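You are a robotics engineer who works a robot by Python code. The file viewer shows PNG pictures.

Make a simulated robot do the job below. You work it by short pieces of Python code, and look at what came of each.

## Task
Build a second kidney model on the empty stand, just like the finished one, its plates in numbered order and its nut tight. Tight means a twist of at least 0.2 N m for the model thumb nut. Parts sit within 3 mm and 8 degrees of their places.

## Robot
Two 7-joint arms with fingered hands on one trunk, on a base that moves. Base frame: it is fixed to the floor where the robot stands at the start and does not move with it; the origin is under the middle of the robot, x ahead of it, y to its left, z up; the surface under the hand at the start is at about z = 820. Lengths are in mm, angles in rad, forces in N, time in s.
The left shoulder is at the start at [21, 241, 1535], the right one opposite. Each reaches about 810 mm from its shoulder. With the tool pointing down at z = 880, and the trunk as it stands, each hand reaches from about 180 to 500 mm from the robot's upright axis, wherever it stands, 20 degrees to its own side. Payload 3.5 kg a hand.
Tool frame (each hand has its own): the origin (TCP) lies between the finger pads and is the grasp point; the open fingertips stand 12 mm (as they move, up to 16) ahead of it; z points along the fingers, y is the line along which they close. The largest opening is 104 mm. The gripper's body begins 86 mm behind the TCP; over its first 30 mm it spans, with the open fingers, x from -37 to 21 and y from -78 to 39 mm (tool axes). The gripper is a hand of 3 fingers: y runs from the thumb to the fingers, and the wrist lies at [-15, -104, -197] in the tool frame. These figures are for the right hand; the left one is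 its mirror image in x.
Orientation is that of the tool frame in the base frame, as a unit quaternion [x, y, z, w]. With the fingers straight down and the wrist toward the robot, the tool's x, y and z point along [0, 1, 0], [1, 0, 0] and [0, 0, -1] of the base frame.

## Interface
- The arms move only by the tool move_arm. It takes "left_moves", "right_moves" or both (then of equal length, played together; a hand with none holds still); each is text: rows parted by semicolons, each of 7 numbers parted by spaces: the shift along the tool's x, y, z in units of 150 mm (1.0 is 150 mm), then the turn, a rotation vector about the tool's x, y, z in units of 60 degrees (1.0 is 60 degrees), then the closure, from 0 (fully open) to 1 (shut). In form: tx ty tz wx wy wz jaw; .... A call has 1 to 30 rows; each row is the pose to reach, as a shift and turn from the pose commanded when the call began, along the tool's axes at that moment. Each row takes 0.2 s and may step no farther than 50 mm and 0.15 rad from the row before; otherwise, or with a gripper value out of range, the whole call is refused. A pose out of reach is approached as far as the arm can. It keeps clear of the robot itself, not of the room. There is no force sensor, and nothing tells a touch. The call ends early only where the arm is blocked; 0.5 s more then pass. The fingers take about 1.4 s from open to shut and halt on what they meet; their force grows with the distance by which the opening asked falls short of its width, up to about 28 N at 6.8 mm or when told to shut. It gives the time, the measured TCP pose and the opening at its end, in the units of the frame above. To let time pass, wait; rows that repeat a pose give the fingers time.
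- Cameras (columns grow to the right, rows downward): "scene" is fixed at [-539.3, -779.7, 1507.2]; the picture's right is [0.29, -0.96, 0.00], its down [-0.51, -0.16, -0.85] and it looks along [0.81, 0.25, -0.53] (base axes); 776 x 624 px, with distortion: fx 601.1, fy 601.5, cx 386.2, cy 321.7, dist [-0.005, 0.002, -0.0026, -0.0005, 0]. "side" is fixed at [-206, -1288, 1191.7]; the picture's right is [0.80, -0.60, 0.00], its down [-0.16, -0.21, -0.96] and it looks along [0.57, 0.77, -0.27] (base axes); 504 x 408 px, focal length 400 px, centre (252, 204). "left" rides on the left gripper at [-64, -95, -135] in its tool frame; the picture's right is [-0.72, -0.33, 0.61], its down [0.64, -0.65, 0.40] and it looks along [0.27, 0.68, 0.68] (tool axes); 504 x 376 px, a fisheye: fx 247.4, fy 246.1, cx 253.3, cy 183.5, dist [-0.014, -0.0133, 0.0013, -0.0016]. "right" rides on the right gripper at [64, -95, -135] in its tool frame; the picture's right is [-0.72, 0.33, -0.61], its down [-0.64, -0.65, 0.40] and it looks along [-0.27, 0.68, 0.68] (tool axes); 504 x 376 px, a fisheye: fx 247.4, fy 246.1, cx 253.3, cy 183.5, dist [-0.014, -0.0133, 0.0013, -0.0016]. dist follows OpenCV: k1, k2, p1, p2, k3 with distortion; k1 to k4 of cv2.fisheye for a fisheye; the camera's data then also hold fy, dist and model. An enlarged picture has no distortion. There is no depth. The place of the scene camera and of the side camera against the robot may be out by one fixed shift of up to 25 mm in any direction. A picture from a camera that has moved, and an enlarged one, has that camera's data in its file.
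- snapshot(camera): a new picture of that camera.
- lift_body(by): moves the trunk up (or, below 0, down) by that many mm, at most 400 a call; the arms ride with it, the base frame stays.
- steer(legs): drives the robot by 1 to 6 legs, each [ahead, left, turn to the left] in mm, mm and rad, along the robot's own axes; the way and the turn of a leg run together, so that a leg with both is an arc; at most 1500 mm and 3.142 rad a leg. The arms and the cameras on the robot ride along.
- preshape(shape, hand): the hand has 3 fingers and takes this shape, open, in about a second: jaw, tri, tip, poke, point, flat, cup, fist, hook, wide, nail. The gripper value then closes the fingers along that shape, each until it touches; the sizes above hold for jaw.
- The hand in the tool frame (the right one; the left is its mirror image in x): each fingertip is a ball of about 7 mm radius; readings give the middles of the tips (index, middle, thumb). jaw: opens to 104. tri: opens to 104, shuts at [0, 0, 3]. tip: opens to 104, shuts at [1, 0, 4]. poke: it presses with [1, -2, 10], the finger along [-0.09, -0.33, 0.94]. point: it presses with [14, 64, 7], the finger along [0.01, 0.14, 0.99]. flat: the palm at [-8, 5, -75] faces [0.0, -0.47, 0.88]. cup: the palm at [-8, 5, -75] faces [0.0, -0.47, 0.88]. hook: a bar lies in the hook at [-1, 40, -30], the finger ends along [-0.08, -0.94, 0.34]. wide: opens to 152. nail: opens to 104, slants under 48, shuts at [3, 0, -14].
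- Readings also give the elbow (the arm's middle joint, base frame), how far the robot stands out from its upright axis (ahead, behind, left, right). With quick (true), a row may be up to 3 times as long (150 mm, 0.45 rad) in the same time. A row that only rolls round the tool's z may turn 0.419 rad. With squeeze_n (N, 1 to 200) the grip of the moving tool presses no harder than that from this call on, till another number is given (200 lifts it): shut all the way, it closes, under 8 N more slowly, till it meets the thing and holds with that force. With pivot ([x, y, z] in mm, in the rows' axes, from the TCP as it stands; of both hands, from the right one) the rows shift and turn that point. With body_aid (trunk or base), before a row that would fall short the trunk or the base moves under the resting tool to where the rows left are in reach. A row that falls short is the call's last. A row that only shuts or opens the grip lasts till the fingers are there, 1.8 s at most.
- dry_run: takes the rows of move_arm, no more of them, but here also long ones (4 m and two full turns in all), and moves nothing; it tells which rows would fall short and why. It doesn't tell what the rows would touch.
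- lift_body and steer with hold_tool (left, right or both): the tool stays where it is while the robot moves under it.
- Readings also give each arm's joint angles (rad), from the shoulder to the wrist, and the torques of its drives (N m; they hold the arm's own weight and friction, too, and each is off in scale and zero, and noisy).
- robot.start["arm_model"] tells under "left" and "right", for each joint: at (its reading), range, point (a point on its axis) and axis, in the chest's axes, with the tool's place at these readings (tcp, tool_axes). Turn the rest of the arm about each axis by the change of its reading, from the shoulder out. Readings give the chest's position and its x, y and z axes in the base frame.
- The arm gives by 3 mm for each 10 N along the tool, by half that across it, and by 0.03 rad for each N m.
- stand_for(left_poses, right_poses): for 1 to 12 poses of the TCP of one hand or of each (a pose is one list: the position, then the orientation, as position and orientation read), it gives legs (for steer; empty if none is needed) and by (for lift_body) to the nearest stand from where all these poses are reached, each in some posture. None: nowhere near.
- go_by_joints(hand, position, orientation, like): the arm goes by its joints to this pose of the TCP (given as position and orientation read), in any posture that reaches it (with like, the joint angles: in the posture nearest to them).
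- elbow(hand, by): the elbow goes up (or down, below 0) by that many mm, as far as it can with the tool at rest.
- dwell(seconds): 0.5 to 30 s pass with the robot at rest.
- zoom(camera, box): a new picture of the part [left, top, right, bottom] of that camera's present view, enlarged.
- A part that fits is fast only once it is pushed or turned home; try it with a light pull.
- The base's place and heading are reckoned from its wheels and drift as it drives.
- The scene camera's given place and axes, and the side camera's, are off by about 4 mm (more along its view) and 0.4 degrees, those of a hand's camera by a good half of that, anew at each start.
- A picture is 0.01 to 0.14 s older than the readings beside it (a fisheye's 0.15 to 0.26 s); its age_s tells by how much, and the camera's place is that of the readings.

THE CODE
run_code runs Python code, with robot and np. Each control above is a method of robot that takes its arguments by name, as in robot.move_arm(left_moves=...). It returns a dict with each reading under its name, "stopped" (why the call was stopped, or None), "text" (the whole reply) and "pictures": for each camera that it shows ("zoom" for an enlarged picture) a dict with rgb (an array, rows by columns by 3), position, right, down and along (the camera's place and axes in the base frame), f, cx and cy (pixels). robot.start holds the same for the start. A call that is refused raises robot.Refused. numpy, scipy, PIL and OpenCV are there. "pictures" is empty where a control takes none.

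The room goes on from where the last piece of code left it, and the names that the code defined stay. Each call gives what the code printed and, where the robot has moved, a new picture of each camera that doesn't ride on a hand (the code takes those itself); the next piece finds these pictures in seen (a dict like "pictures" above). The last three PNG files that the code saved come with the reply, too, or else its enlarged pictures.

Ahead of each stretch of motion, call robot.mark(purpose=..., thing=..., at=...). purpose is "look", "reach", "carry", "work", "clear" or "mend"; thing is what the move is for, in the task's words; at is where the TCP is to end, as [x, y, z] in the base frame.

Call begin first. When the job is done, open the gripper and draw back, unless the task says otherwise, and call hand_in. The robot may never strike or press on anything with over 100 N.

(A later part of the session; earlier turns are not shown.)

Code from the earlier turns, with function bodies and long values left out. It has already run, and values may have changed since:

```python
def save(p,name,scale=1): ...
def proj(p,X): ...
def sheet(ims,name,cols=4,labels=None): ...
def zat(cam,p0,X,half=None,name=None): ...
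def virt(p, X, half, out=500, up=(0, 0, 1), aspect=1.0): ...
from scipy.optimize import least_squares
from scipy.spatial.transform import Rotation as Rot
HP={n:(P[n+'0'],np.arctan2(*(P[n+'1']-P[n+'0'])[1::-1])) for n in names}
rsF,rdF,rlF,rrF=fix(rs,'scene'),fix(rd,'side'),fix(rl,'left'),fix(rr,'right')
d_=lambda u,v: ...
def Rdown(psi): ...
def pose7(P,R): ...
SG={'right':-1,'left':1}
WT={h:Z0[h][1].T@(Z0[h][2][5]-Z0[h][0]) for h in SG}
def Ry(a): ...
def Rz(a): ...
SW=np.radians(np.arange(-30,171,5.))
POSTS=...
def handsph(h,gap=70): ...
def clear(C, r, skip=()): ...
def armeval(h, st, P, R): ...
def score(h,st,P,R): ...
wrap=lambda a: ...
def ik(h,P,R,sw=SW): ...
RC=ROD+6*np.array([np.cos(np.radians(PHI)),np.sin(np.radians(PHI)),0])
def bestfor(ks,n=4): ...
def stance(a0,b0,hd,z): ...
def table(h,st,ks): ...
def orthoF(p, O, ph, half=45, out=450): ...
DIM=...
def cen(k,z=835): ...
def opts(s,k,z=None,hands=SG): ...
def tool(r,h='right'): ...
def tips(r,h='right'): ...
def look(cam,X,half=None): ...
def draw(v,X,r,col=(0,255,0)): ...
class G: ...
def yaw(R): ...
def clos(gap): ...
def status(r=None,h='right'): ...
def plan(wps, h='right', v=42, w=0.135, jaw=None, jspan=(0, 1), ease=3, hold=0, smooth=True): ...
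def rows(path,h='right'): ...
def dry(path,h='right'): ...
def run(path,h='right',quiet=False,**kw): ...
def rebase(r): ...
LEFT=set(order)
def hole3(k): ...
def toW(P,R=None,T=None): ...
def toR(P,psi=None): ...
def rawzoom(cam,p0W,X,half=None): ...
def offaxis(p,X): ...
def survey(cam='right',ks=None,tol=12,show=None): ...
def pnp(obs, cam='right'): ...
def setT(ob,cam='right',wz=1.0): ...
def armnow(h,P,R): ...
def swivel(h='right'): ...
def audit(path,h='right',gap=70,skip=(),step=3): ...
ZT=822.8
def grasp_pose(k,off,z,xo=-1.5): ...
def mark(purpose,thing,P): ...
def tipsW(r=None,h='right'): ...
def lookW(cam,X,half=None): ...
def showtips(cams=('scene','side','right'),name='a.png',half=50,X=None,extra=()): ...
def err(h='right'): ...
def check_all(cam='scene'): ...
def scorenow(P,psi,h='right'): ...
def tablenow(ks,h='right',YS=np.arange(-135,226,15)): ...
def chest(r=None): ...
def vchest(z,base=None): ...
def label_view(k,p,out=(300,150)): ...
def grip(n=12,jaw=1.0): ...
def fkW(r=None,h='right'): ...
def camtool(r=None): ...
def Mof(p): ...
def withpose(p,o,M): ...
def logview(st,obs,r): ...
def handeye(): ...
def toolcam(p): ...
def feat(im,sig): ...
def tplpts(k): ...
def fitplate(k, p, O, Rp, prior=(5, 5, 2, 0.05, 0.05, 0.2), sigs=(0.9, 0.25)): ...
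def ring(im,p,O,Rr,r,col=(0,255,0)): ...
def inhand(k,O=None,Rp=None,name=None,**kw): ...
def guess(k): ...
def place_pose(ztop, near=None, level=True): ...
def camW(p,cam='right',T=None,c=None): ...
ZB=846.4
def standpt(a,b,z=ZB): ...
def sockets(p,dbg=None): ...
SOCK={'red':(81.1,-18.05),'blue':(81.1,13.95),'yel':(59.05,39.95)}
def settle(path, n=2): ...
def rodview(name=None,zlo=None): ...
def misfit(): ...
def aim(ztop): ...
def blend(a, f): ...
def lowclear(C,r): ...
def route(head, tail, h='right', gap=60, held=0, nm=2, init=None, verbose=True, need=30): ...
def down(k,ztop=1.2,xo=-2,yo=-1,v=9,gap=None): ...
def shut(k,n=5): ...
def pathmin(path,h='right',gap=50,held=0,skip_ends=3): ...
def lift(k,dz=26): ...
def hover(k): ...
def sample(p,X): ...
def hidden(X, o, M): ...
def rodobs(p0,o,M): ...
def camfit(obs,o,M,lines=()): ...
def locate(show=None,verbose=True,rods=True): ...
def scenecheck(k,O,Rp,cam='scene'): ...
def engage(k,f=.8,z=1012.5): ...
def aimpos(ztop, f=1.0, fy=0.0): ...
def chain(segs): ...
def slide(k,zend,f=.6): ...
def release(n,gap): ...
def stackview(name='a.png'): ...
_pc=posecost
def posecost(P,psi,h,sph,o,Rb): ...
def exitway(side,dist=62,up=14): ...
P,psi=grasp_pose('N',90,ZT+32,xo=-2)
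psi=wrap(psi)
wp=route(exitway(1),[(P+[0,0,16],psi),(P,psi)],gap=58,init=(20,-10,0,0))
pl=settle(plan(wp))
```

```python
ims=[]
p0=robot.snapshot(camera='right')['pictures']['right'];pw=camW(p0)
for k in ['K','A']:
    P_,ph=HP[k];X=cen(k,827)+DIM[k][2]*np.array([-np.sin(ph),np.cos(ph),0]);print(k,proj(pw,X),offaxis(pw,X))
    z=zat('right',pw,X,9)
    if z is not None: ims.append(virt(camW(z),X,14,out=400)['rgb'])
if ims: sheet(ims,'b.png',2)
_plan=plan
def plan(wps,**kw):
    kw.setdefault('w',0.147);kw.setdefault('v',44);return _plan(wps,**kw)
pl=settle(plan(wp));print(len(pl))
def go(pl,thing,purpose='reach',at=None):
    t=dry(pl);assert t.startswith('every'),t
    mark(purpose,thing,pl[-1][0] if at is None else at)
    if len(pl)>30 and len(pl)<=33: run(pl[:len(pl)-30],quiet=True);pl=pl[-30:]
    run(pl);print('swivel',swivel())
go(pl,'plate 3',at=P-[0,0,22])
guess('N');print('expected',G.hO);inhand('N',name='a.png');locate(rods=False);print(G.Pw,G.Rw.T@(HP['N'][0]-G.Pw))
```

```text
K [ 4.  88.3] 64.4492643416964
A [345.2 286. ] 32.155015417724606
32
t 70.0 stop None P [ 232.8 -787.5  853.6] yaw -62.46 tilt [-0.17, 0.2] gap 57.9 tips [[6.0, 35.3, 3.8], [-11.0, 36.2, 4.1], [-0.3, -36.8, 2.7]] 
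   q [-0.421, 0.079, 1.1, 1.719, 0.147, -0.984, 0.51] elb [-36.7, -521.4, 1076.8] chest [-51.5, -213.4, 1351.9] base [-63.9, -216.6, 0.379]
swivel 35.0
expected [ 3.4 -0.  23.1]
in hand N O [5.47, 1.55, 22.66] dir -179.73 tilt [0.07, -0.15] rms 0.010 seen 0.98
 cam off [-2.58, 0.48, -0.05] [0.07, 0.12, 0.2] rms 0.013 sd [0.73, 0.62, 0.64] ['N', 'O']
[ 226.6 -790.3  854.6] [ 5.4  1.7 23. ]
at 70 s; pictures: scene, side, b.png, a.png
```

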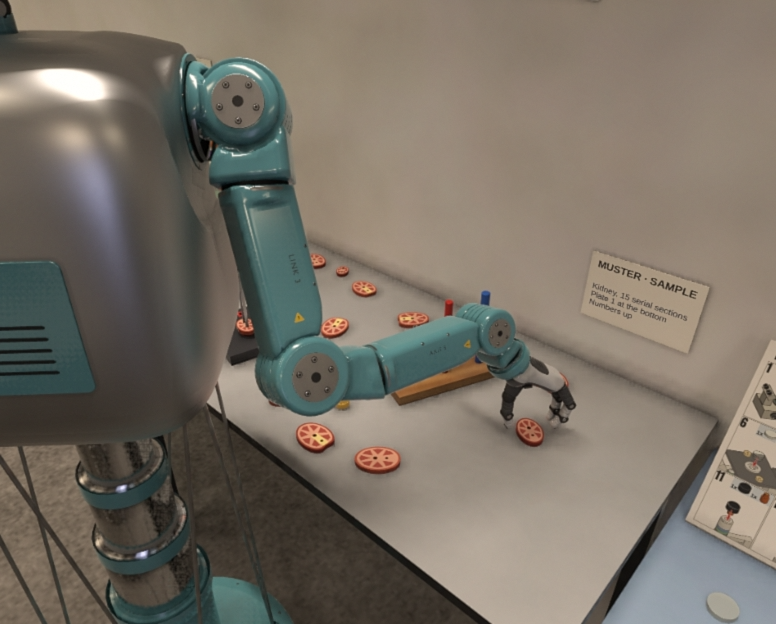

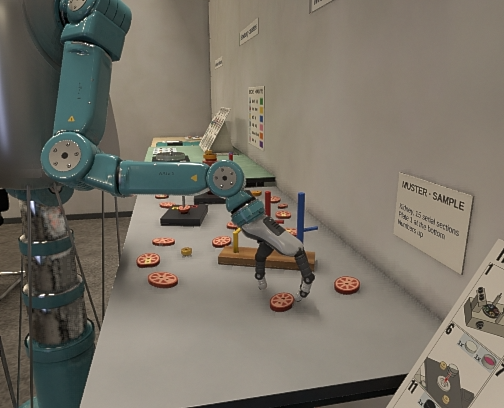

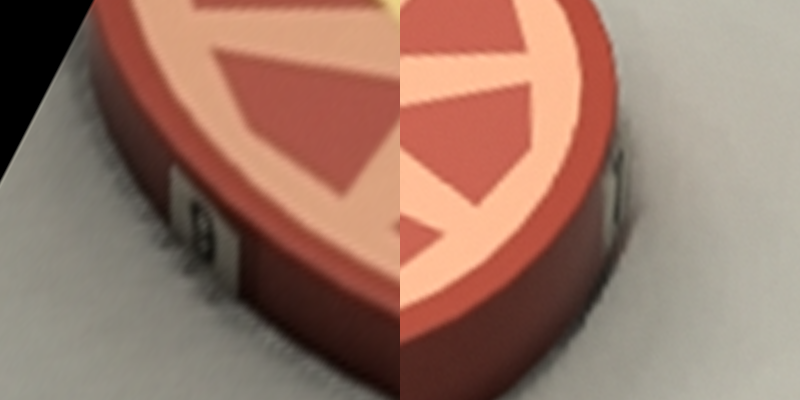

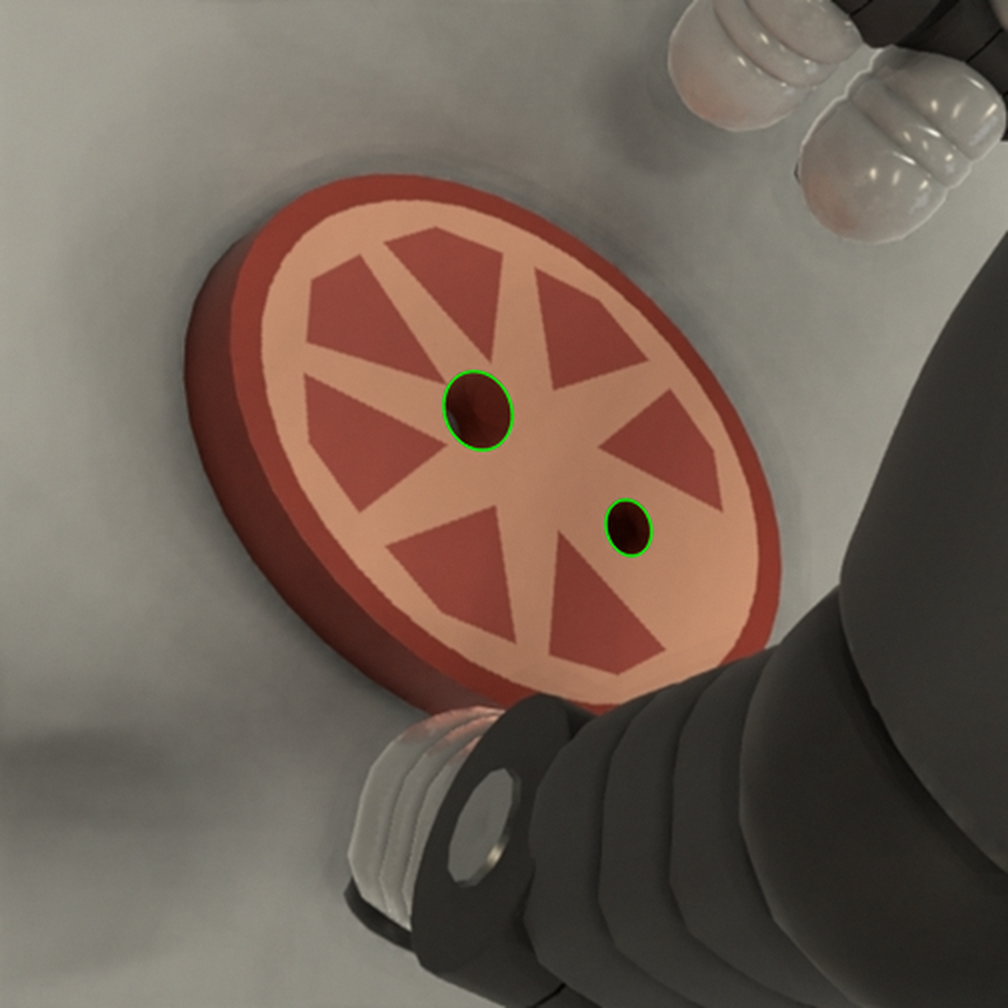

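```python
def shut(k,n=4):
    P,R=G.cmd['right'];r=run([(P,R,1.0,G.psi['right'])],squeeze_n=n,quiet=True)
    if r['right_finger_gap']>2*DIM[k][2]-2: print(' gap',r['right_finger_gap'],'still closing');r=run([(P,R,1.0,G.psi['right'])]*2,squeeze_n=n,quiet=True)
    print(' gap',r['right_finger_gap'],r['right_fingertips'])
def pick(k,n,ztop=0.2,**kw):
    down(k,ztop=ztop,**kw);G.hO[2]=2;shut(k);inhand(k);LEFT.discard(k);G.held=k
    assert G.hO[2]<2.7,'shallow'
    mark('carry','plate %d'%n,toR(np.r_[RC[:2],max(942,ZB+9*n+3)]));lift(k)
def carryplan(k,near,init=(20,-10,0,0),ztop=1022.5,head=None,**kw):
    hv=place_pose(ztop,near=near);hv=(hv[0]+G.bias,hv[1],hv[2]*0.6)
    wp=route(head or [],[(hv[0]+[0,0,13],hv[1],hv[2]),hv],gap=2*DIM[k][2],held=DIM[k][1],init=init,**kw)
    pl=settle(plan(wp));print(len(pl),pathmin(pl,gap=2*DIM[k][2],held=DIM[k][1]),dry(pl)[:170]);return pl
G.bias=np.zeros(3)
pick('N',3)
pl=carryplan('N',141);audit(pl,gap=42,step=3)
```

```text
gap 38.5 [[5.9, 24.2, 4.8], [-11.1, 26.0, 4.6], [-0.4, -30.4, 3.7]]
in hand N O [2.44, -1.54, 2.02] dir -179.34 tilt [0.15, 0.21] rms 0.012 seen 0.76
in hand N O [2.23, -2.16, 2.06] dir 179.73 tilt [-0.18, -0.77] rms 0.017 seen 0.73
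 gap 37.9 [[6.3, 22.7, 3.6], [-10.9, 24.2, 4.2], [-0.6, -29.2, 2.9]]
route [[251.0, -607.0, 934.0, 10.0], [296.0, -446.0, 1017.0, 74.0]] min d 286 hand 19 low 20 body 120 margin 0.40 arm 138 max d 403
30 d 286..415 hand 17 low 35 body 119 margin 0.40 arm 153 every row is in reach
right fingertips at the last pose, as now bent (base frame): [[300.0, -200.0, 1019.0], [309.0, -186.0, 1019.0], [344.0, -228.0, 1020.0]]
swivel now 35.0
0 [ 239. -782.  860.] psi -59 hand 67 d 415 | limits ok (-30.0, 100.0) clear ok (-30.0, 100.0)
3 [ 240. -727.  881.] psi -37 hand 98 d 377 | limits ok (-30.0, 90.0) clear ok (-30.0, 90.0)
6 [ 245. -665.  907.] psi -13 hand 53 d 344 | limits ok (-30.0, 85.0) clear ok (-30.0, 85.0)
9 [ 251. -603.  936.] psi 11 hand 29 d 316 | limits ok (-25.0, 80.0) clear ok (-25.0, 80.0)
12 [ 267. -544.  972.] psi 36 hand 65 d 293 | limits ok (5.0, 170.0) clear ok (5.0, 170.0)
15 [ 288. -482. 1007.] psi 61 hand 108 d 286 | limits ok (20.0, 170.0) clear ok (20.0, 170.0)
18 [ 302. -410. 1023.] psi 85 hand 157 d 297 | limits ok (25.0, 95.0) clear ok (25.0, 95.0)
21 [ 313. -326. 1032.] psi 110 hand 74 d 329 | limits ok (30.0, 115.0) clear ok (30.0, 115.0)
24 [ 320. -233. 1036.] psi 135 hand 20 d 391 | limits ok (30.0, 130.0) clear ok (30.0, 130.0)
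27 [ 322. -210. 1023.] psi 141 hand 18 d 413 | limits ok (30.0, 130.0) clear ok (30.0, 130.0)
29 [ 322. -210. 1023.] psi 141 hand 18 d 413 | limits ok (30.0, 130.0) clear ok (30.0, 130.0)
at 74 s; pictures: scene, side, 453_zoom.png, 456_zoom.png
```

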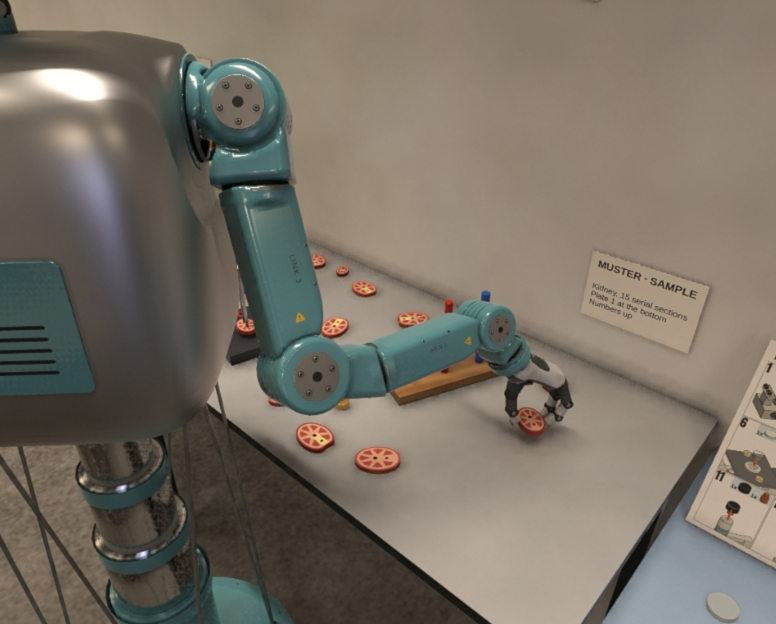

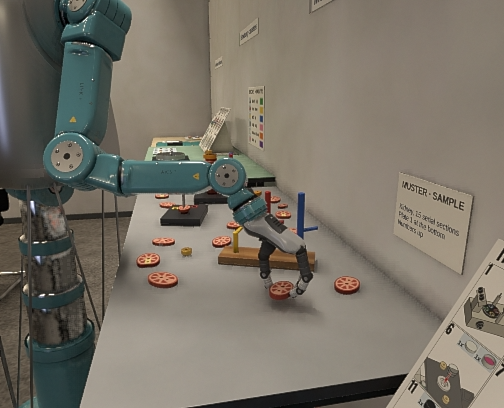

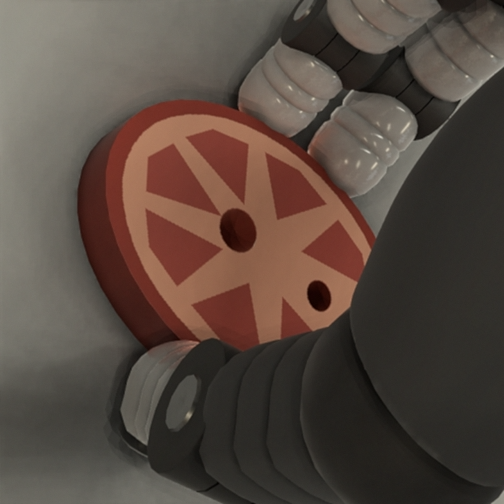

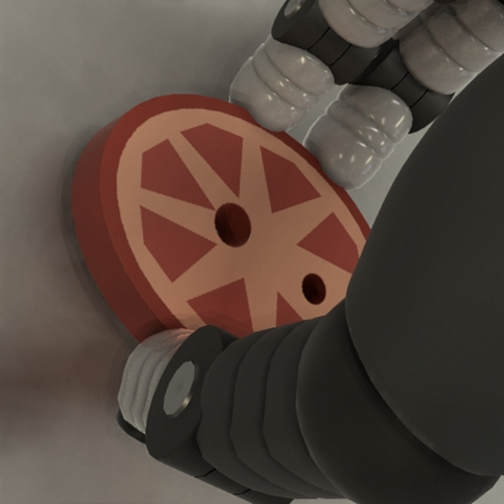

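```python
def carry(k,pl):
    t=dry(pl);assert t.startswith('every'),t
    if 30<len(pl)<=33: run(pl[:len(pl)-30],quiet=True);pl=pl[-30:]
    run(pl);print('swivel',swivel());hover(k)
carry('N',pl)
```

```text
t 79.9 stop None P [ 321.7 -208.8 1022.7] yaw 141.29 tilt [0.15, -0.05] gap 34.9 tips [[6.5, 24.3, 4.7], [-10.9, 24.2, 4.2], [-0.6, -29.2, 2.9]] 
   q [0.679, 0.548, -0.695, 1.761, 1.466, -1.703, -1.208] elb [273.6, -496.7, 1150.3] chest [-51.5, -213.4, 1352.1] base [-63.9, -216.6, 0.379]
swivel 50.0
in hand N O [1.98, -1.91, 2.78] dir -179.43 tilt [1.13, -0.76] rms 0.018 seen 0.71
 sockets off {'red': (0.22, 0.26), 'blue': (0.12, 0.24)}
 rods off [0.05, 0.1] 26
 cam off [-0.18, -0.12, -1.03] [0.08, 0.24, 0.25] rms 0.027 sd [0.19, 0.16, 0.15] ['A', 'J', 'blue', 'red']
 big hole off [-0.58, 1.17] top z 1021.0 yaw off -0.59 tilt [-1.15, -0.53]
at 80 s; pictures: scene, side, a.png
```

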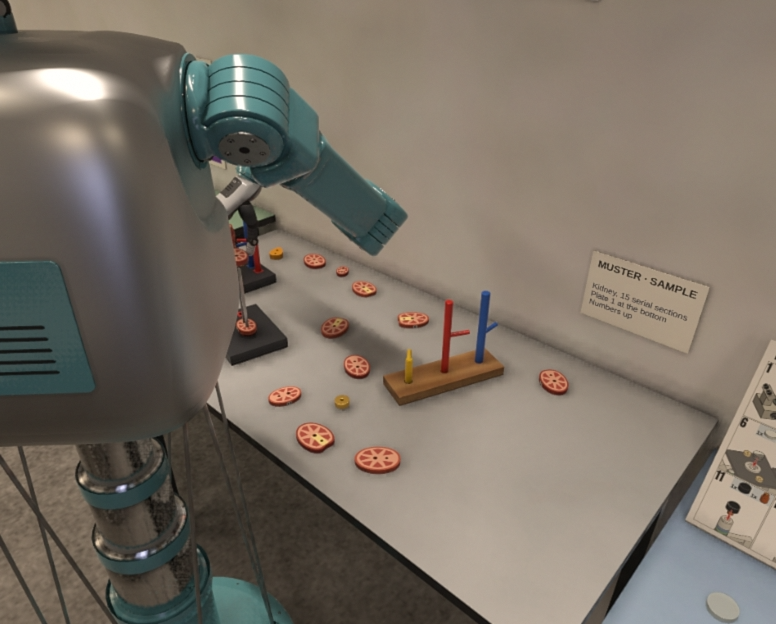

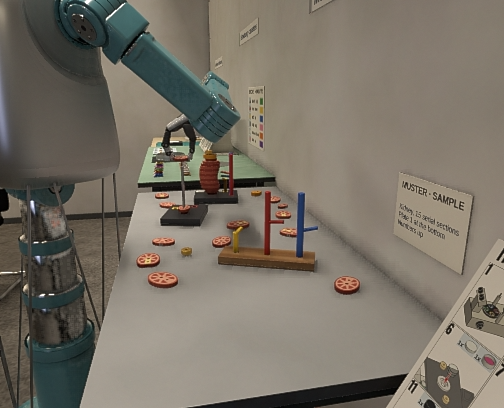

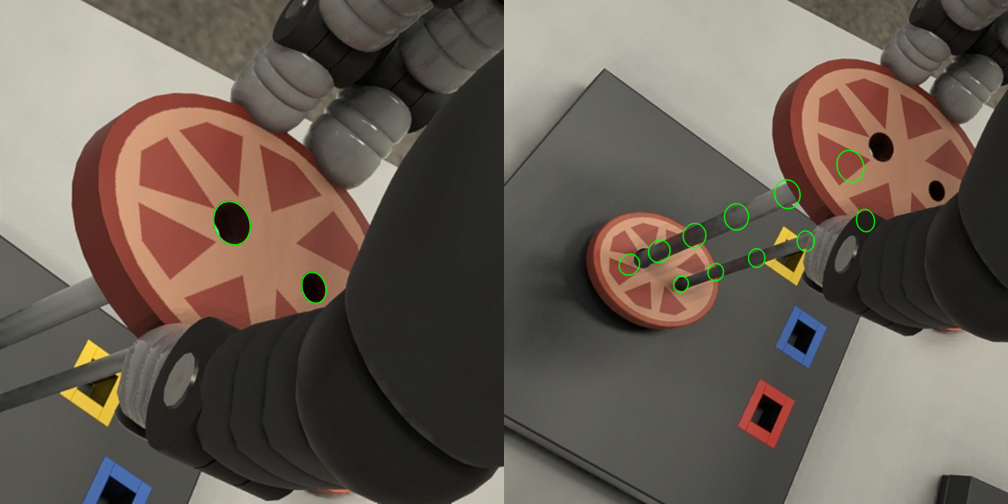

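```python
def engage(k,f=.9,z=1013.0,fy=.6):
    O=G.Pw+G.Rw@G.hO
    pl=chain([([aimpos(max(O[2]-1.5,1018.5),f,fy)],dict(v=6,ease=1)),([aimpos(z,f,fy)],dict(v=4,ease=1,hold=2))])
    h0=(G.hO.copy(),G.hR.copy());run(pl,quiet=True);hover(k)
    dz=G.hO[2]-h0[0][2];dt=np.degrees(np.linalg.norm(G.hR[:,2]-h0[1][:,2]));print(' shift in grip %.2f mm, %.2f deg'%(dz,dt))
    O=G.Pw+G.Rw@G.hO
    return dz>-0.9 and dt<2.0 and O[2]<z+1.8
ok=engage('N');print(ok)
if ok: slide('N',941)
```

```text
in hand N O [1.98, -1.93, 2.76] dir -179.44 tilt [1.12, -0.77] rms 0.018 seen 0.70
 sockets off {'red': (0.44, 0.27), 'blue': (0.31, 0.25)}
 rods off [-0.3, -0.2] 23
 cam off [-0.82, -0.55, -0.56] [0.11, 0.12, -0.22] rms 0.035 sd [0.2, 0.16, 0.16] ['A', 'J', 'blue', 'red']
 big hole off [0.2, -0.37] top z 1013.5 yaw off -0.70 tilt [-1.24, -0.47]
 shift in grip -0.02 mm, 0.01 deg
True
in hand N O [1.64, -2.27, 2.5] dir 179.58 tilt [0.2, -0.67] rms 0.048 seen 0.67
at 83 s; pictures: scene, side, a.png
```

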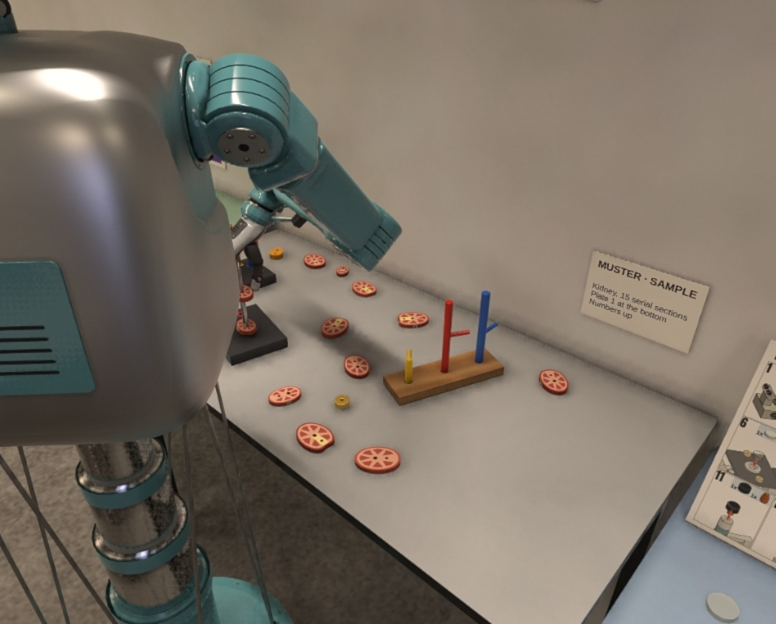

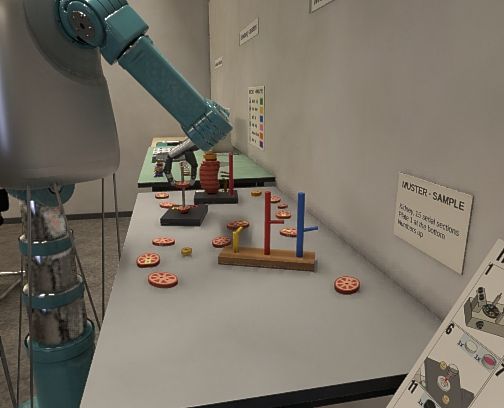

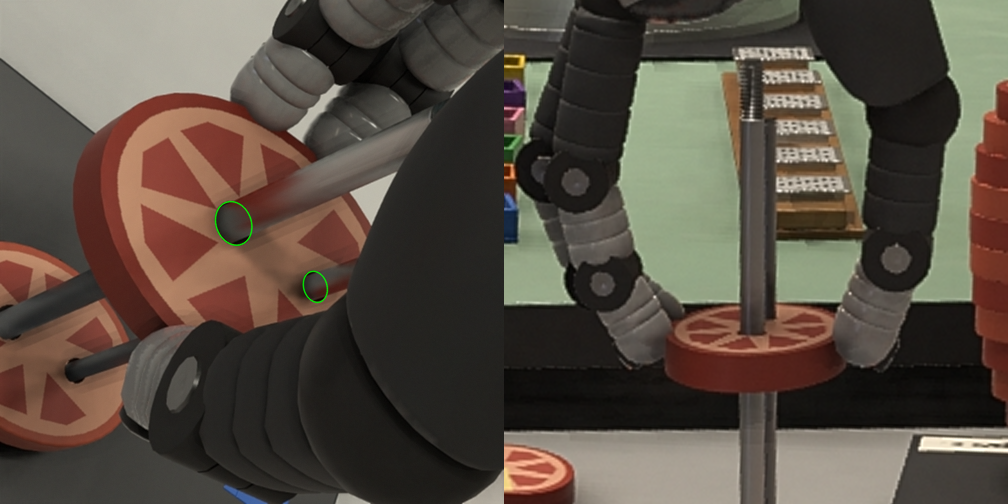

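```python
release(3,62);stackview()
P,psi=grasp_pose('B',90,ZT+32,xo=-2);psi=wrap(psi);print(P,psi)
wp=route(exitway(-1,62,40),[(P+[0,0,16],psi),(P,psi)],gap=62,init=(0,0,20,0))
pl=settle(plan(wp));audit(pl+[(P-[0,0,22],)+pl[-1][1:]],gap=62,step=2);print(len(pl),pathmin(pl,gap=62),dry(pl)[:170])
a=armnow('right',P-[0,0,22],Rdown(psi));print(np.c_[np.degrees(SW),a['cl'],a['mg']*100,a['E']][6::3])
```

```text
[351.2 -25.8 853.5] 19.534548736309773
route [[358.0, -116.0, 945.0, 101.0], [354.0, -71.0, 907.0, 60.0]] min d 439 hand 35 low 31 body 120 margin 0.53 arm 51 max d 487
swivel now 50.0
0 [ 327. -205.  956.] psi 141 hand 17 d 446 | limits ok (20.0, 135.0) clear ok (20.0, 135.0)
2 [ 361. -157.  982.] psi 140 hand 49 d 483 | limits ok (20.0, 130.0) clear ok (20.0, 130.0)
4 [ 360. -142.  966.] psi 124 hand 41 d 468 | limits ok (-5.0, 130.0) clear ok (-5.0, 130.0)
6 [ 358. -123.  951.] psi 107 hand 37 d 454 | limits ok (-20.0, 130.0) clear ok (-20.0, 130.0)
8 [ 357. -105.  936.] psi 90 hand 36 d 444 | limits ok (-20.0, 135.0) clear ok (-20.0, 135.0)
10 [356. -87. 920.] psi 74 hand 41 d 439 | limits ok (-20.0, 135.0) clear ok (-20.0, 135.0)
12 [354. -68. 905.] psi 57 hand 44 d 444 | limits ok (-20.0, 135.0) clear ok (-20.0, 135.0)
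14 [353. -50. 890.] psi 41 hand 62 d 460 | limits ok (-20.0, 135.0) clear ok (-20.0, 135.0)
16 [352. -31. 878.] psi 24 hand 73 d 485 | limits ok (-15.0, 130.0) clear ok (-15.0, 130.0)
18 [351. -26. 856.] psi 19 hand 73 d 504 | limits ok (-10.0, 130.0) clear ok (-10.0, 130.0)
20 [351. -26. 854.] psi 19 hand 73 d 506 | limits ok (-10.0, 130.0) clear ok (-10.0, 130.0)
22 [351. -26. 832.] psi 19 hand 73 d 519 | limits ok (-15.0, 130.0) clear ok (-15.0, 130.0)
22 d 439..506 hand 36 low 35 body 120 margin 0.54 arm 51 every row is in reach
right fingertips at the last pose, as now bent (base frame): [[384.0, -7.0, 849.0], [390.0, -23.0, 849.0], [314.0, -39.0, 851.0]]
[[   0.    87.7   16.8  118.1 -312.1 1078.9]
 [  15.    76.9   26.9  148.8 -327.2 1081.6]
 [  30.    65.1   35.   180.5 -336.5 1091.1]
 [  45.    56.8   40.5  210.8 -339.5 1106.8]
 [  60.    53.6   43.2  237.9 -336.  1127.7]
 [  75.    56.2   42.7  259.7 -326.1 1152.2]
 [  90.    64.    39.3  275.  -310.6 1178.8]
 [ 105.    75.4   33.   282.5 -290.5 1205.6]
 [ 120.    86.6   19.2  281.8 -267.1 1230.7]
 [ 135.    93.2   -1.5  272.9 -242.2 1252.6]
 [ 150.   100.1  -21.9  256.5 -217.4 1269.7]
 [ 165.   103.5  -42.7  233.6 -194.3 1280.7]]
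at 85 s; pictures: scene, side, a.png
```

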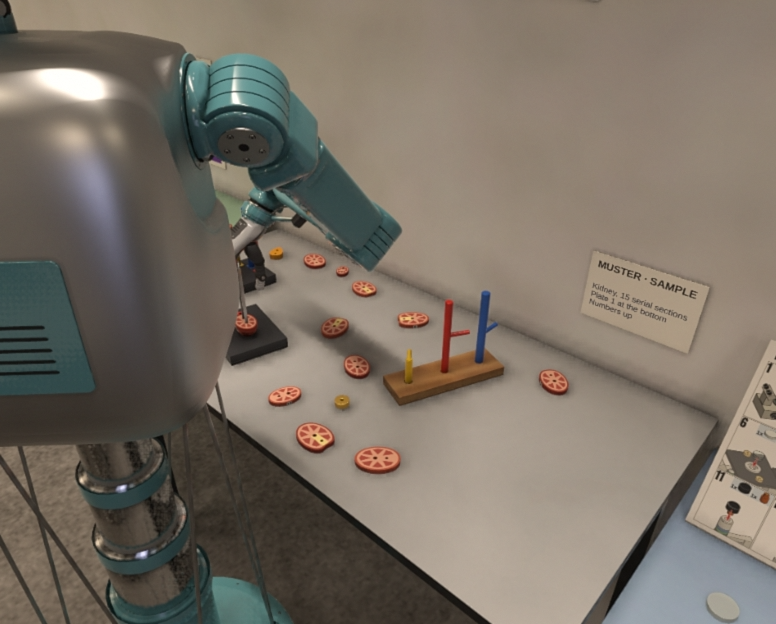

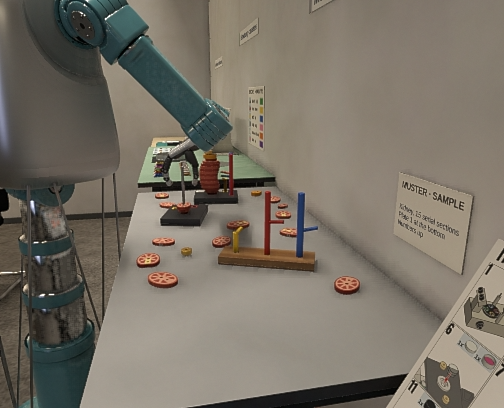

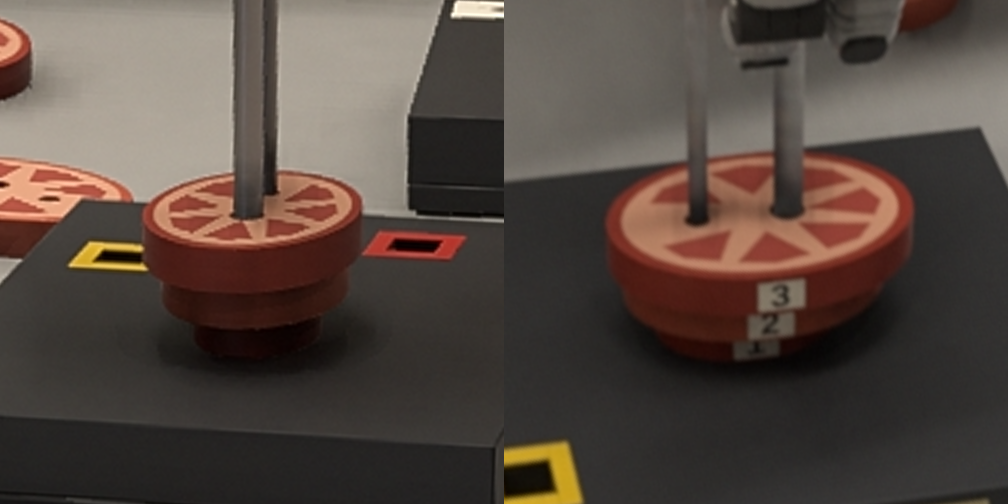

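```python
def arrive(k):
    guess(k);e=G.hO.copy();inhand(k,name='a.png');print(' off expected',G.hO-e)
    assert np.linalg.norm(G.hO-e)<6,'plate not where expected'
go(pl,'plate 4',at=P-[0,0,22]);arrive('B');pick('B',4)
pl=carryplan('B',141,init=(0,0,50,0),need=36);audit(pl,gap=46,step=3)
```

```text
t 89.0 stop None P [349.4 -25.5 854.6] yaw 19.47 tilt [-0.25, 0.04] gap 63.0 tips [[6.3, 38.4, 3.7], [-11.5, 38.0, 3.6], [0.0, -39.1, 3.0]] 
   q [0.48, -0.058, -0.963, 1.234, -0.227, -1.189, 1.073] elb [172.8, -341.8, 1086.9] chest [-51.6, -213.3, 1351.6] base [-63.9, -216.6, 0.379]
swivel 25.0
in hand B O [1.33, 0.68, 22.65] dir 179.99 tilt [0.08, -0.01] rms 0.024 seen 0.91
 off expected [-0.5  0.7 -0.5]
 gap 42.4 [[6.2, 27.7, 5.3], [-11.0, 28.2, 3.9], [0.3, -31.5, 3.1]]
in hand B O [2.15, -0.94, 2.14] dir -178.87 tilt [0.34, 0.19] rms 0.027 seen 0.75
in hand B O [1.7, -1.81, 1.75] dir 179.58 tilt [-1.61, 0.28] rms 0.026 seen 0.76
 gap 41.5 [[6.7, 26.0, 4.1], [-10.8, 27.0, 3.7], [-0.3, -31.1, 2.8]]
route [[341.0, -99.0, 971.0, 61.0], [314.0, -145.0, 1050.0, 102.0]] min d 359 hand 25 low 27 body 103 margin 0.55 arm 63 max d 486
20 d 359..495 hand 27 low 71 body 103 margin 0.81 arm 78 every row is in reach
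right fingertips at the last pose, as now bent (base frame): [[297.0, -199.0, 1019.0], [307.0, -185.0, 1019.0], [345.0, -230.0, 1020.0]]
swivel now 35.0
0 [353. -31. 866.] psi 22 hand 79 d 495 | limits ok (-15.0, 130.0) clear ok (-15.0, 130.0)
3 [348. -73. 929.] psi 44 hand 66 d 421 | limits ok (-20.0, 135.0) clear ok (-20.0, 135.0)
6 [ 337. -109.  991.] psi 69 hand 51 d 375 | limits ok (-20.0, 135.0) clear ok (-20.0, 135.0)
9 [ 316. -135. 1044.] psi 94 hand 48 d 357 | limits ok (-5.0, 135.0) clear ok (-5.0, 135.0)
12 [ 314. -170. 1048.] psi 118 hand 33 d 380 | limits ok (15.0, 130.0) clear ok (15.0, 130.0)
15 [ 322. -210. 1037.] psi 140 hand 29 d 408 | limits ok (30.0, 130.0) clear ok (30.0, 130.0)
18 [ 322. -211. 1023.] psi 141 hand 20 d 412 | limits ok (30.0, 130.0) clear ok (30.0, 130.0)
19 [ 322. -211. 1023.] psi 141 hand 20 d 412 | limits ok (30.0, 130.0) clear ok (30.0, 130.0)
at 93 s; pictures: scene, side, a.png
```

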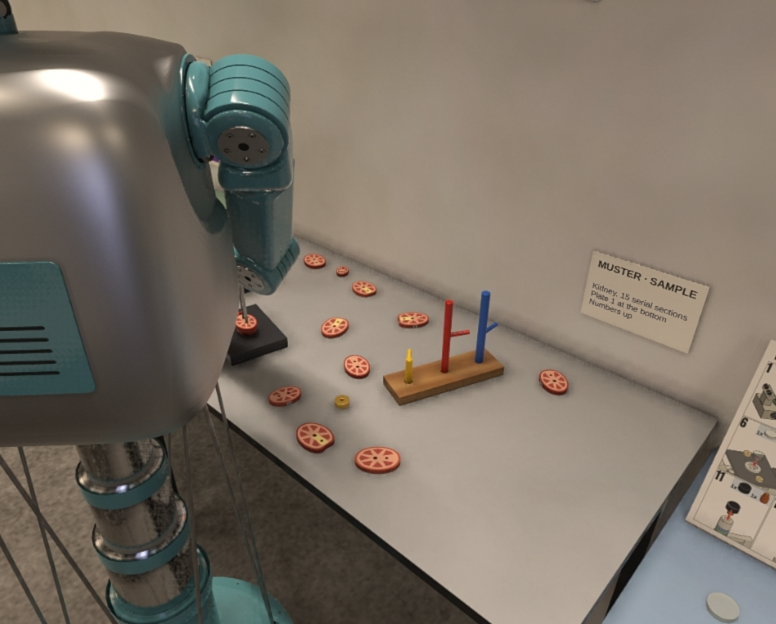

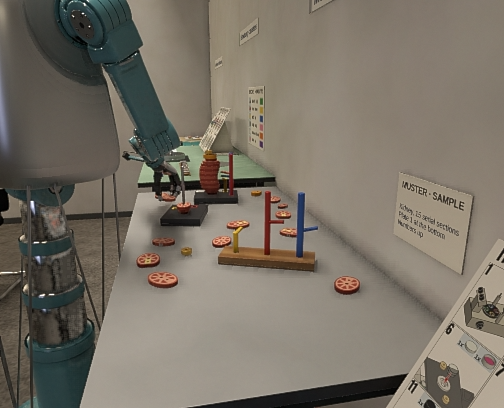

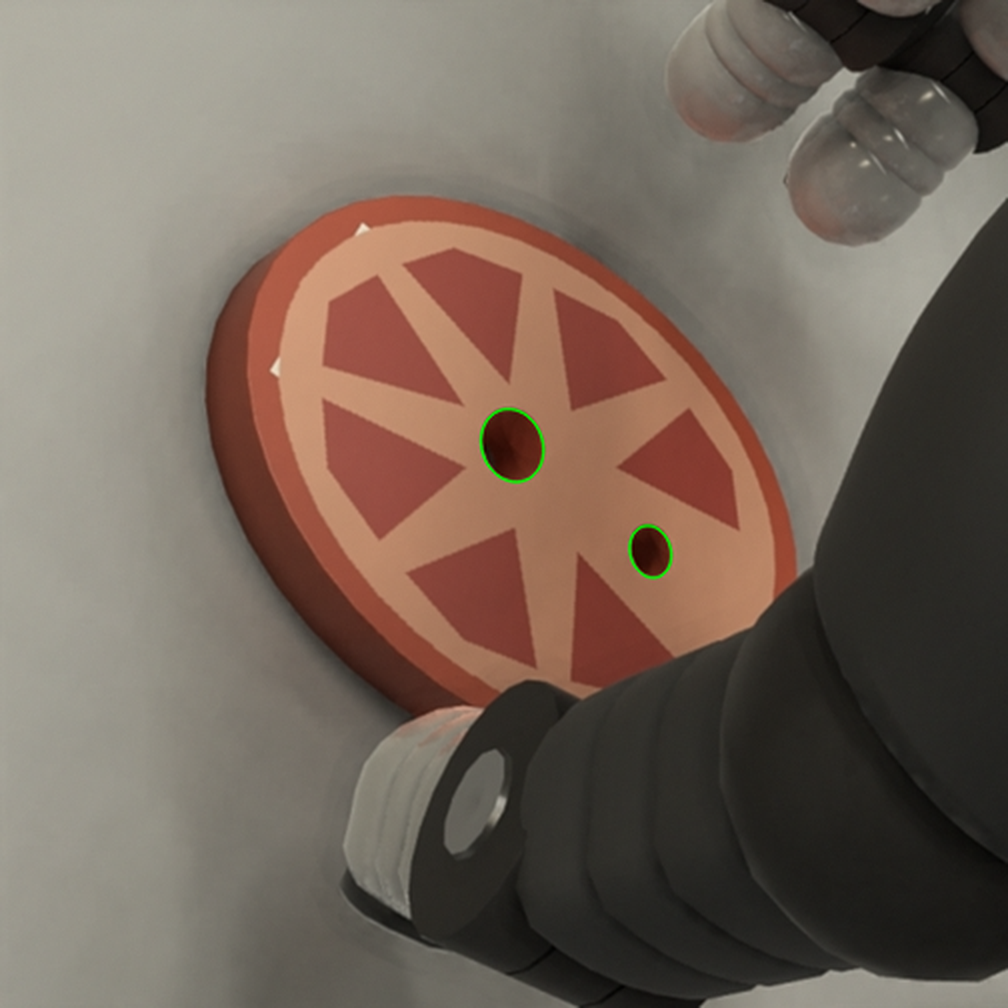

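```python
carry('B',pl)
O=G.Pw+G.Rw@G.hO;X=O+(G.Rw@G.hR)@np.array([4,23,-4.5]);p=lookW('left',X,20)
if p is not None: save(virt(p,X,35,out=600),'b.png')
else: print('not in view')
```

```text
t 96.8 stop None P [ 320.6 -210.5 1022.5] yaw 141.03 tilt [0.42, 0.71] gap 41.5 tips [[6.7, 26.0, 4.1], [-10.8, 27.0, 3.7], [-0.3, -31.1, 2.8]] 
   q [0.93, 0.731, -1.086, 1.772, 1.689, -1.4, -1.216] elb [306.4, -526.6, 1209.2] chest [-52.2, -213.5, 1354.0] base [-63.9, -216.6, 0.379]
swivel 70.0
in hand B O [1.56, -1.69, 2.14] dir 179.53 tilt [-1.76, 0.06] rms 0.021 seen 0.74
 sockets off {'red': (-0.29, 0.29), 'blue': (-0.32, 0.26)}
 rods off [0.4, 0.42] 23
 cam off [0.01, -0.48, -0.3] [-0.03, 0.2, 0.0] rms 0.069 sd [0.19, 0.15, 0.15] ['A', 'J', 'blue', 'red']
 big hole off [-0.6, 0.15] top z 1021.9 yaw off 0.07 tilt [0.94, -0.25]
at 97 s; pictures: scene, side, a.png, b.png
```

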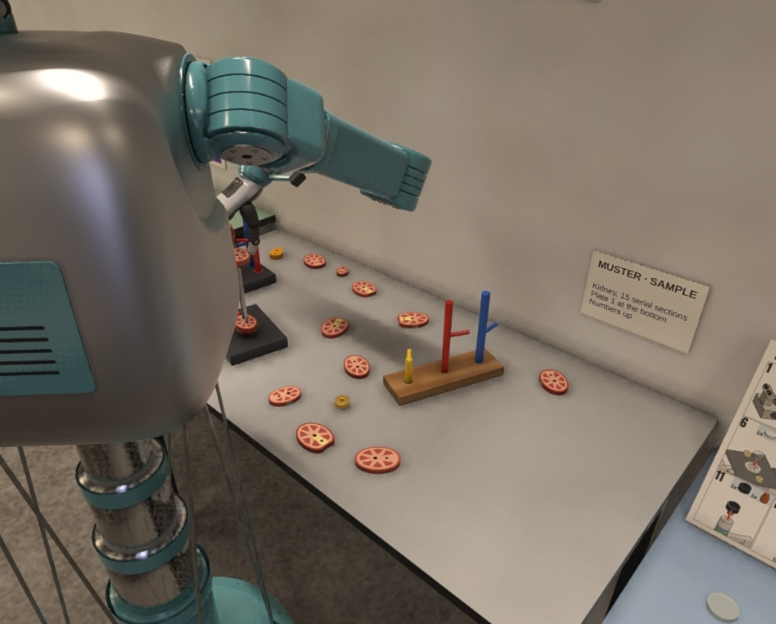

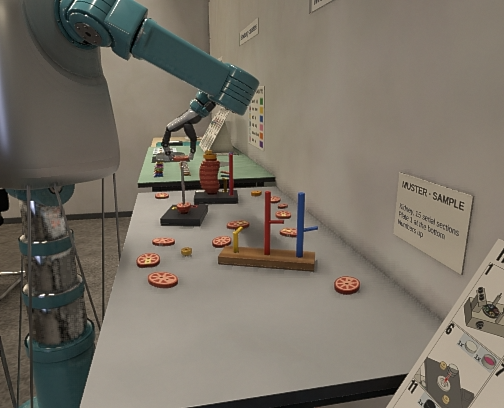

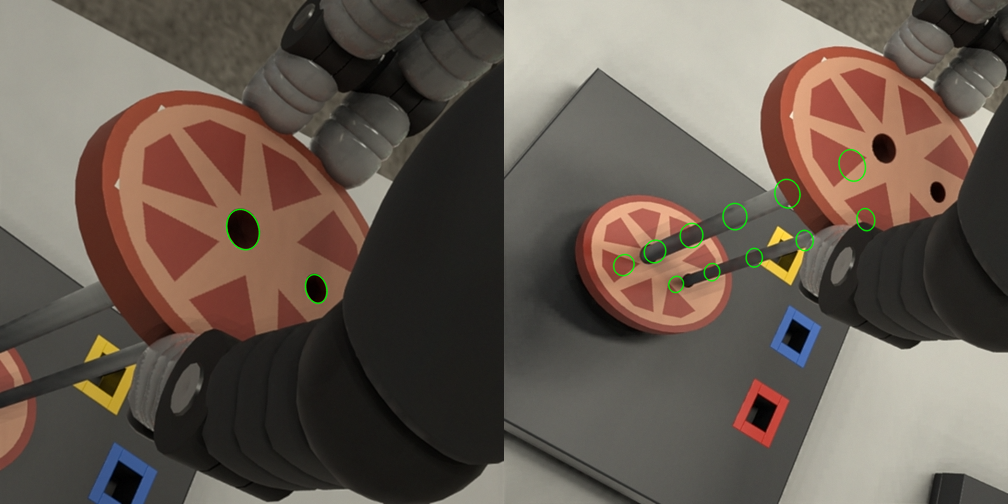

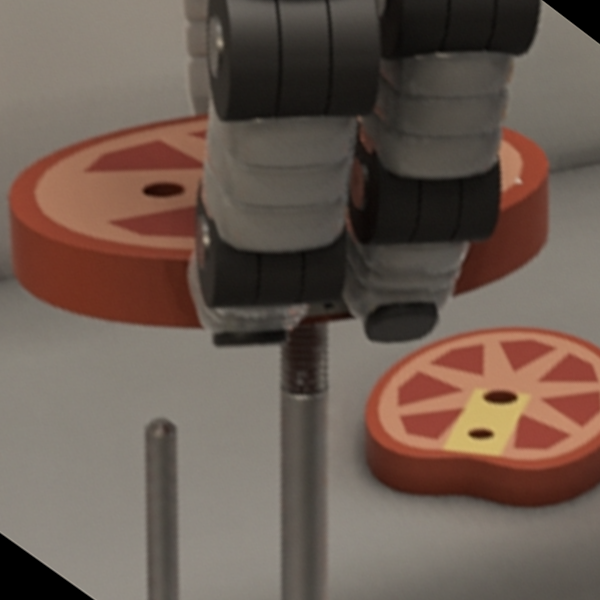

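```python
def camfit2(obs,o,M,lines,sig=0.6):
    c0=np.r_[G.rod[:2],0]
    def pose(c): return o+c[:3],Rot.from_rotvec(c[3:6]).as_matrix()@M
    def f(c):
        oo,MM=pose(c);r=[];U=Rz(c[8]);mv=lambda X:U@(X-c0)+c0+[c[6],c[7],0]
        for k,X,z,uv,_ in obs:
            if k in SOCK: X=mv(X)
            d=MM@np.array([(uv[0]-z['cx'])/z['f'],(uv[1]-z['cy'])/z['f'],1]);d/=np.linalg.norm(d);r+=list(np.cross(d,X-oo)/0.07)
        for X,dc,_,_ in lines:
            n=np.cross(MM@dc,[0,0,1]);r.append(n@(mv(X)-oo)/np.linalg.norm(n)/0.2)
        return np.r_[r,c[:3]/[2,2,1.2],c[3:6]/0.004,c[6:8]/sig,c[8]/(sig/150)]
    s=least_squares(f,np.zeros(9),x_scale=[1,1,1,.003,.003,.003,1,1,.003],loss='soft_l1');C=np.linalg.inv(s.jac.T@s.jac)
    A=np.zeros((2,9));v=np.r_[G.rod[:2],1015]-o;A[:,:2]=np.eye(2);A[:,6:8]=-np.eye(2);A[:,3:6]=np.array([[0,v[2],-v[1]],[-v[2],0,v[0]]])
    return pose(s.x)+(np.sqrt(np.mean(f(s.x)[:-9]**2))*0.07,np.sqrt(np.diag(A@C@A.T)),s.x[6:])
def locate(show=None,verbose=True,rods=True,sig=0.5):
    obs=survey(show=show);p0=robot.snapshot(camera='right')['pictures']['right'];pw=camW(p0);o,M=pw['position'],Mof(pw)
    if obs: o,M,e,sd=camfit(obs,o,M)
    pw2=withpose(p0,o,M);so={};ln=[]
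    z=zat('right',pw2,standpt(72,8),48) if offaxis(pw2,standpt(72,8))<55 else None
    if z is not None:
        zs=withpose(z,o,M);so=sockets(zs);zz={a:b for a,b in z.items() if a!='rgb'}
        obs=obs+[(n,standpt(*SOCK[n]),zz,proj(zs,standpt(v[0],v[1])),None) for n,v in so.items()]
    if rods and offaxis(pw2,standpt(9,0,950))<50:
        if obs: o,M,*_=camfit2(obs,pw['position'],Mof(pw),[],sig)
        ln=rodobs(p0,o,M)
    o,M,e,sd,ds=camfit2(obs,pw['position'],Mof(pw),ln,sig)
    G.rod[:2]+=ds[:2];G.phi+=np.degrees(ds[2])
    if verbose: print(' cam off',(o-pw['position']).round(2).tolist(),np.degrees(Rot.from_matrix(M@Mof(pw).T).as_rotvec()).round(2).tolist(),'rms %.3f'%e,'sd',sd.round(2).tolist(),sorted({x[0] for x in obs}),'rod pts',len(ln),'stand',G.rod[:2].round(2).tolist(),round(G.phi,2))
    POSTS['rod']=(G.rod[0],G.rod[1],1008,4);g=standpt(18,0);POSTS['guide']=(g[0],g[1],991,3)
    G.Rw=M@G.cM.T;G.Pw=o-G.Rw@G.ct;G.pw=withpose(p0,o,M);G.so=so;G.nobs=len(obs)
locate();misfit()
for cam in ['scene','side']: print(cam,{n:(round(v[0]-SOCK[n][0],2),round(v[1]-SOCK[n][1],2)) for n,v in sockets(look(cam,standpt(72,8))).items()})
print('start',{n:(round(v[0]-SOCK[n][0],2),round(v[1]-SOCK[n][1],2)) for n,v in sockets(rdF).items()})
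ok=engage('B');print(ok)
if ok: slide('B',941)
```

```text
cam off [-0.4, -0.6, 0.1] [-0.01, 0.12, -0.03] rms 0.012 sd [0.19, 0.59] ['J', 'blue', 'red'] rod pts 23 stand [322.61, -217.76] 50.87
 big hole off [-0.94, 0.21] top z 1022.3 yaw off -0.03 tilt [0.88, -0.2]
scene {}
side {}
start {'red': (0.94, 0.27)}
in hand B O [1.55, -1.73, 2.09] dir 179.53 tilt [-1.76, 0.07] rms 0.021 seen 0.75
 cam off [-0.7, 0.23, 0.11] [-0.11, 0.07, -0.02] rms 0.009 sd [0.14, 0.15] ['A', 'J', 'blue', 'red'] rod pts 19 stand [322.57, -217.72] 50.89
 big hole off [0.26, 0.45] top z 1012.9 yaw off -0.03 tilt [0.92, -0.08]
 shift in grip -0.06 mm, 0.02 deg
True
in hand B O [1.64, -1.89, 1.88] dir 179.42 tilt [-1.98, 0.08] rms 0.035 seen 0.70
at 100 s; pictures: scene, side, a.png
```

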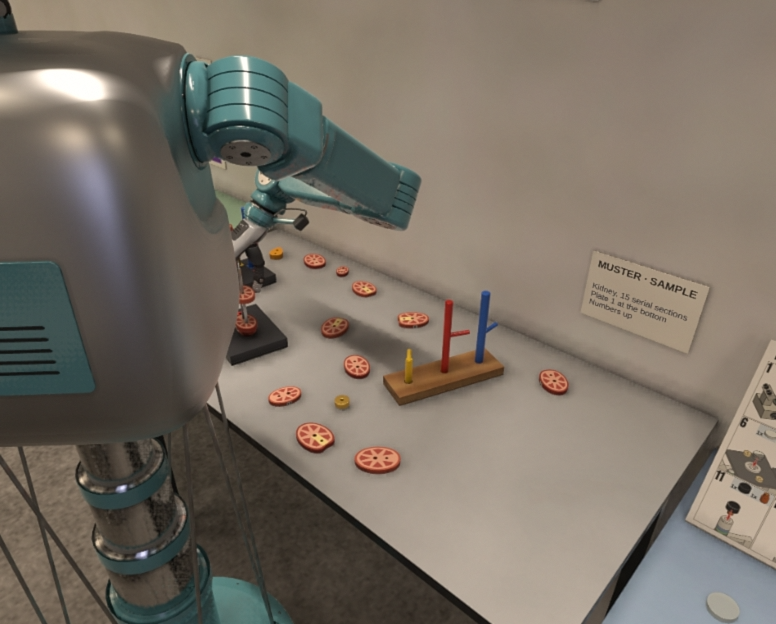

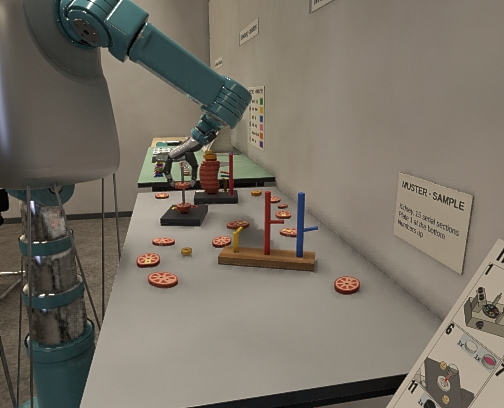

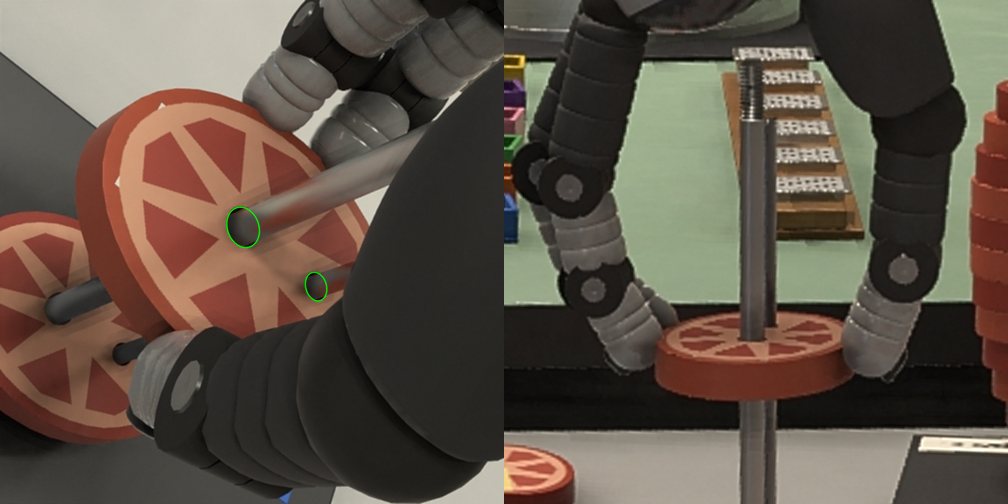

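```python
release(4,68);stackview()
P,psi=grasp_pose('O',-59,ZT+32,xo=-1.5);psi=wrap(psi);print(P,psi)
c,r=handsph('right',68);print('hand clearance at grasp',clear(toW(P-[0,0,22])+c@Rdown(psi).T,r))
wp=route(exitway(1,62,30),[(P+[0,0,16],psi),(P,psi)],gap=68,need=35,nm=3)
pl=settle(plan(wp));audit(pl+[(P-[0,0,22],)+pl[-1][1:]],gap=68,step=3);print(len(pl),pathmin(pl,gap=68),dry(pl)[:170])
```

```text
[ 386.1 -811.9  853.5] -32.32333129258052
hand clearance at grasp 22.892846932772834
route [[372.0, -403.0, 984.0, 119.0], [440.0, -552.0, 988.0, 98.0], [450.0, -692.0, 947.0, 53.0]] min d 387 hand 29 low 41 body 132 margin 0.68 arm 34 max d 537
swivel now 70.0
0 [ 318. -217.  953.] psi 141 hand 15 d 435 | limits ok (20.0, 130.0) clear ok (20.0, 130.0)
3 [ 311. -304.  977.] psi 134 hand 45 d 389 | limits ok (35.0, 125.0) clear ok (35.0, 125.0)
6 [ 378. -413.  984.] psi 117 hand 130 d 426 | limits ok (35.0, 120.0) clear ok (35.0, 120.0)
9 [ 434. -527.  987.] psi 102 hand 70 d 489 | limits ok (30.0, 120.0) clear ok (30.0, 120.0)
12 [ 447. -627.  974.] psi 78 hand 36 d 522 | limits ok (10.0, 125.0) clear ok (10.0, 125.0)
15 [ 449. -690.  947.] psi 53 hand 35 d 535 | limits ok (-30.0, 125.0) clear ok (-30.0, 125.0)
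18 [ 438. -735.  925.] psi 29 hand 36 d 528 | limits ok (-30.0, 120.0) clear ok (-30.0, 120.0)
21 [ 422. -770.  905.] psi 4 hand 28 d 514 | limits ok (-30.0, 125.0) clear ok (-30.0, 125.0)
24 [ 399. -798.  894.] psi -19 hand 37 d 497 | limits ok (-30.0, 125.0) clear ok (-30.0, 125.0)
27 [ 386. -812.  856.] psi -32 hand 22 d 509 | limits ok (-30.0, 155.0) clear ok (-30.0, 155.0)
30 [ 386. -812.  854.] psi -32 hand 22 d 511 | limits ok (-30.0, 155.0) clear ok (-30.0, 155.0)
31 [ 386. -812.  832.] psi -32 hand 22 d 524 | limits ok (-30.0, 170.0) clear ok (-30.0, 170.0)
31 d 383..535 hand 28 low 43 body 148 margin 0.69 arm 34 every row is in reach
right fingertips at the last pose, as now bent (base frame): [[422.0, -829.0, 849.0], [413.0, -843.0, 849.0], [349.0, -789.0, 850.0]]
at 101 s; pictures: scene, side, a.png
```

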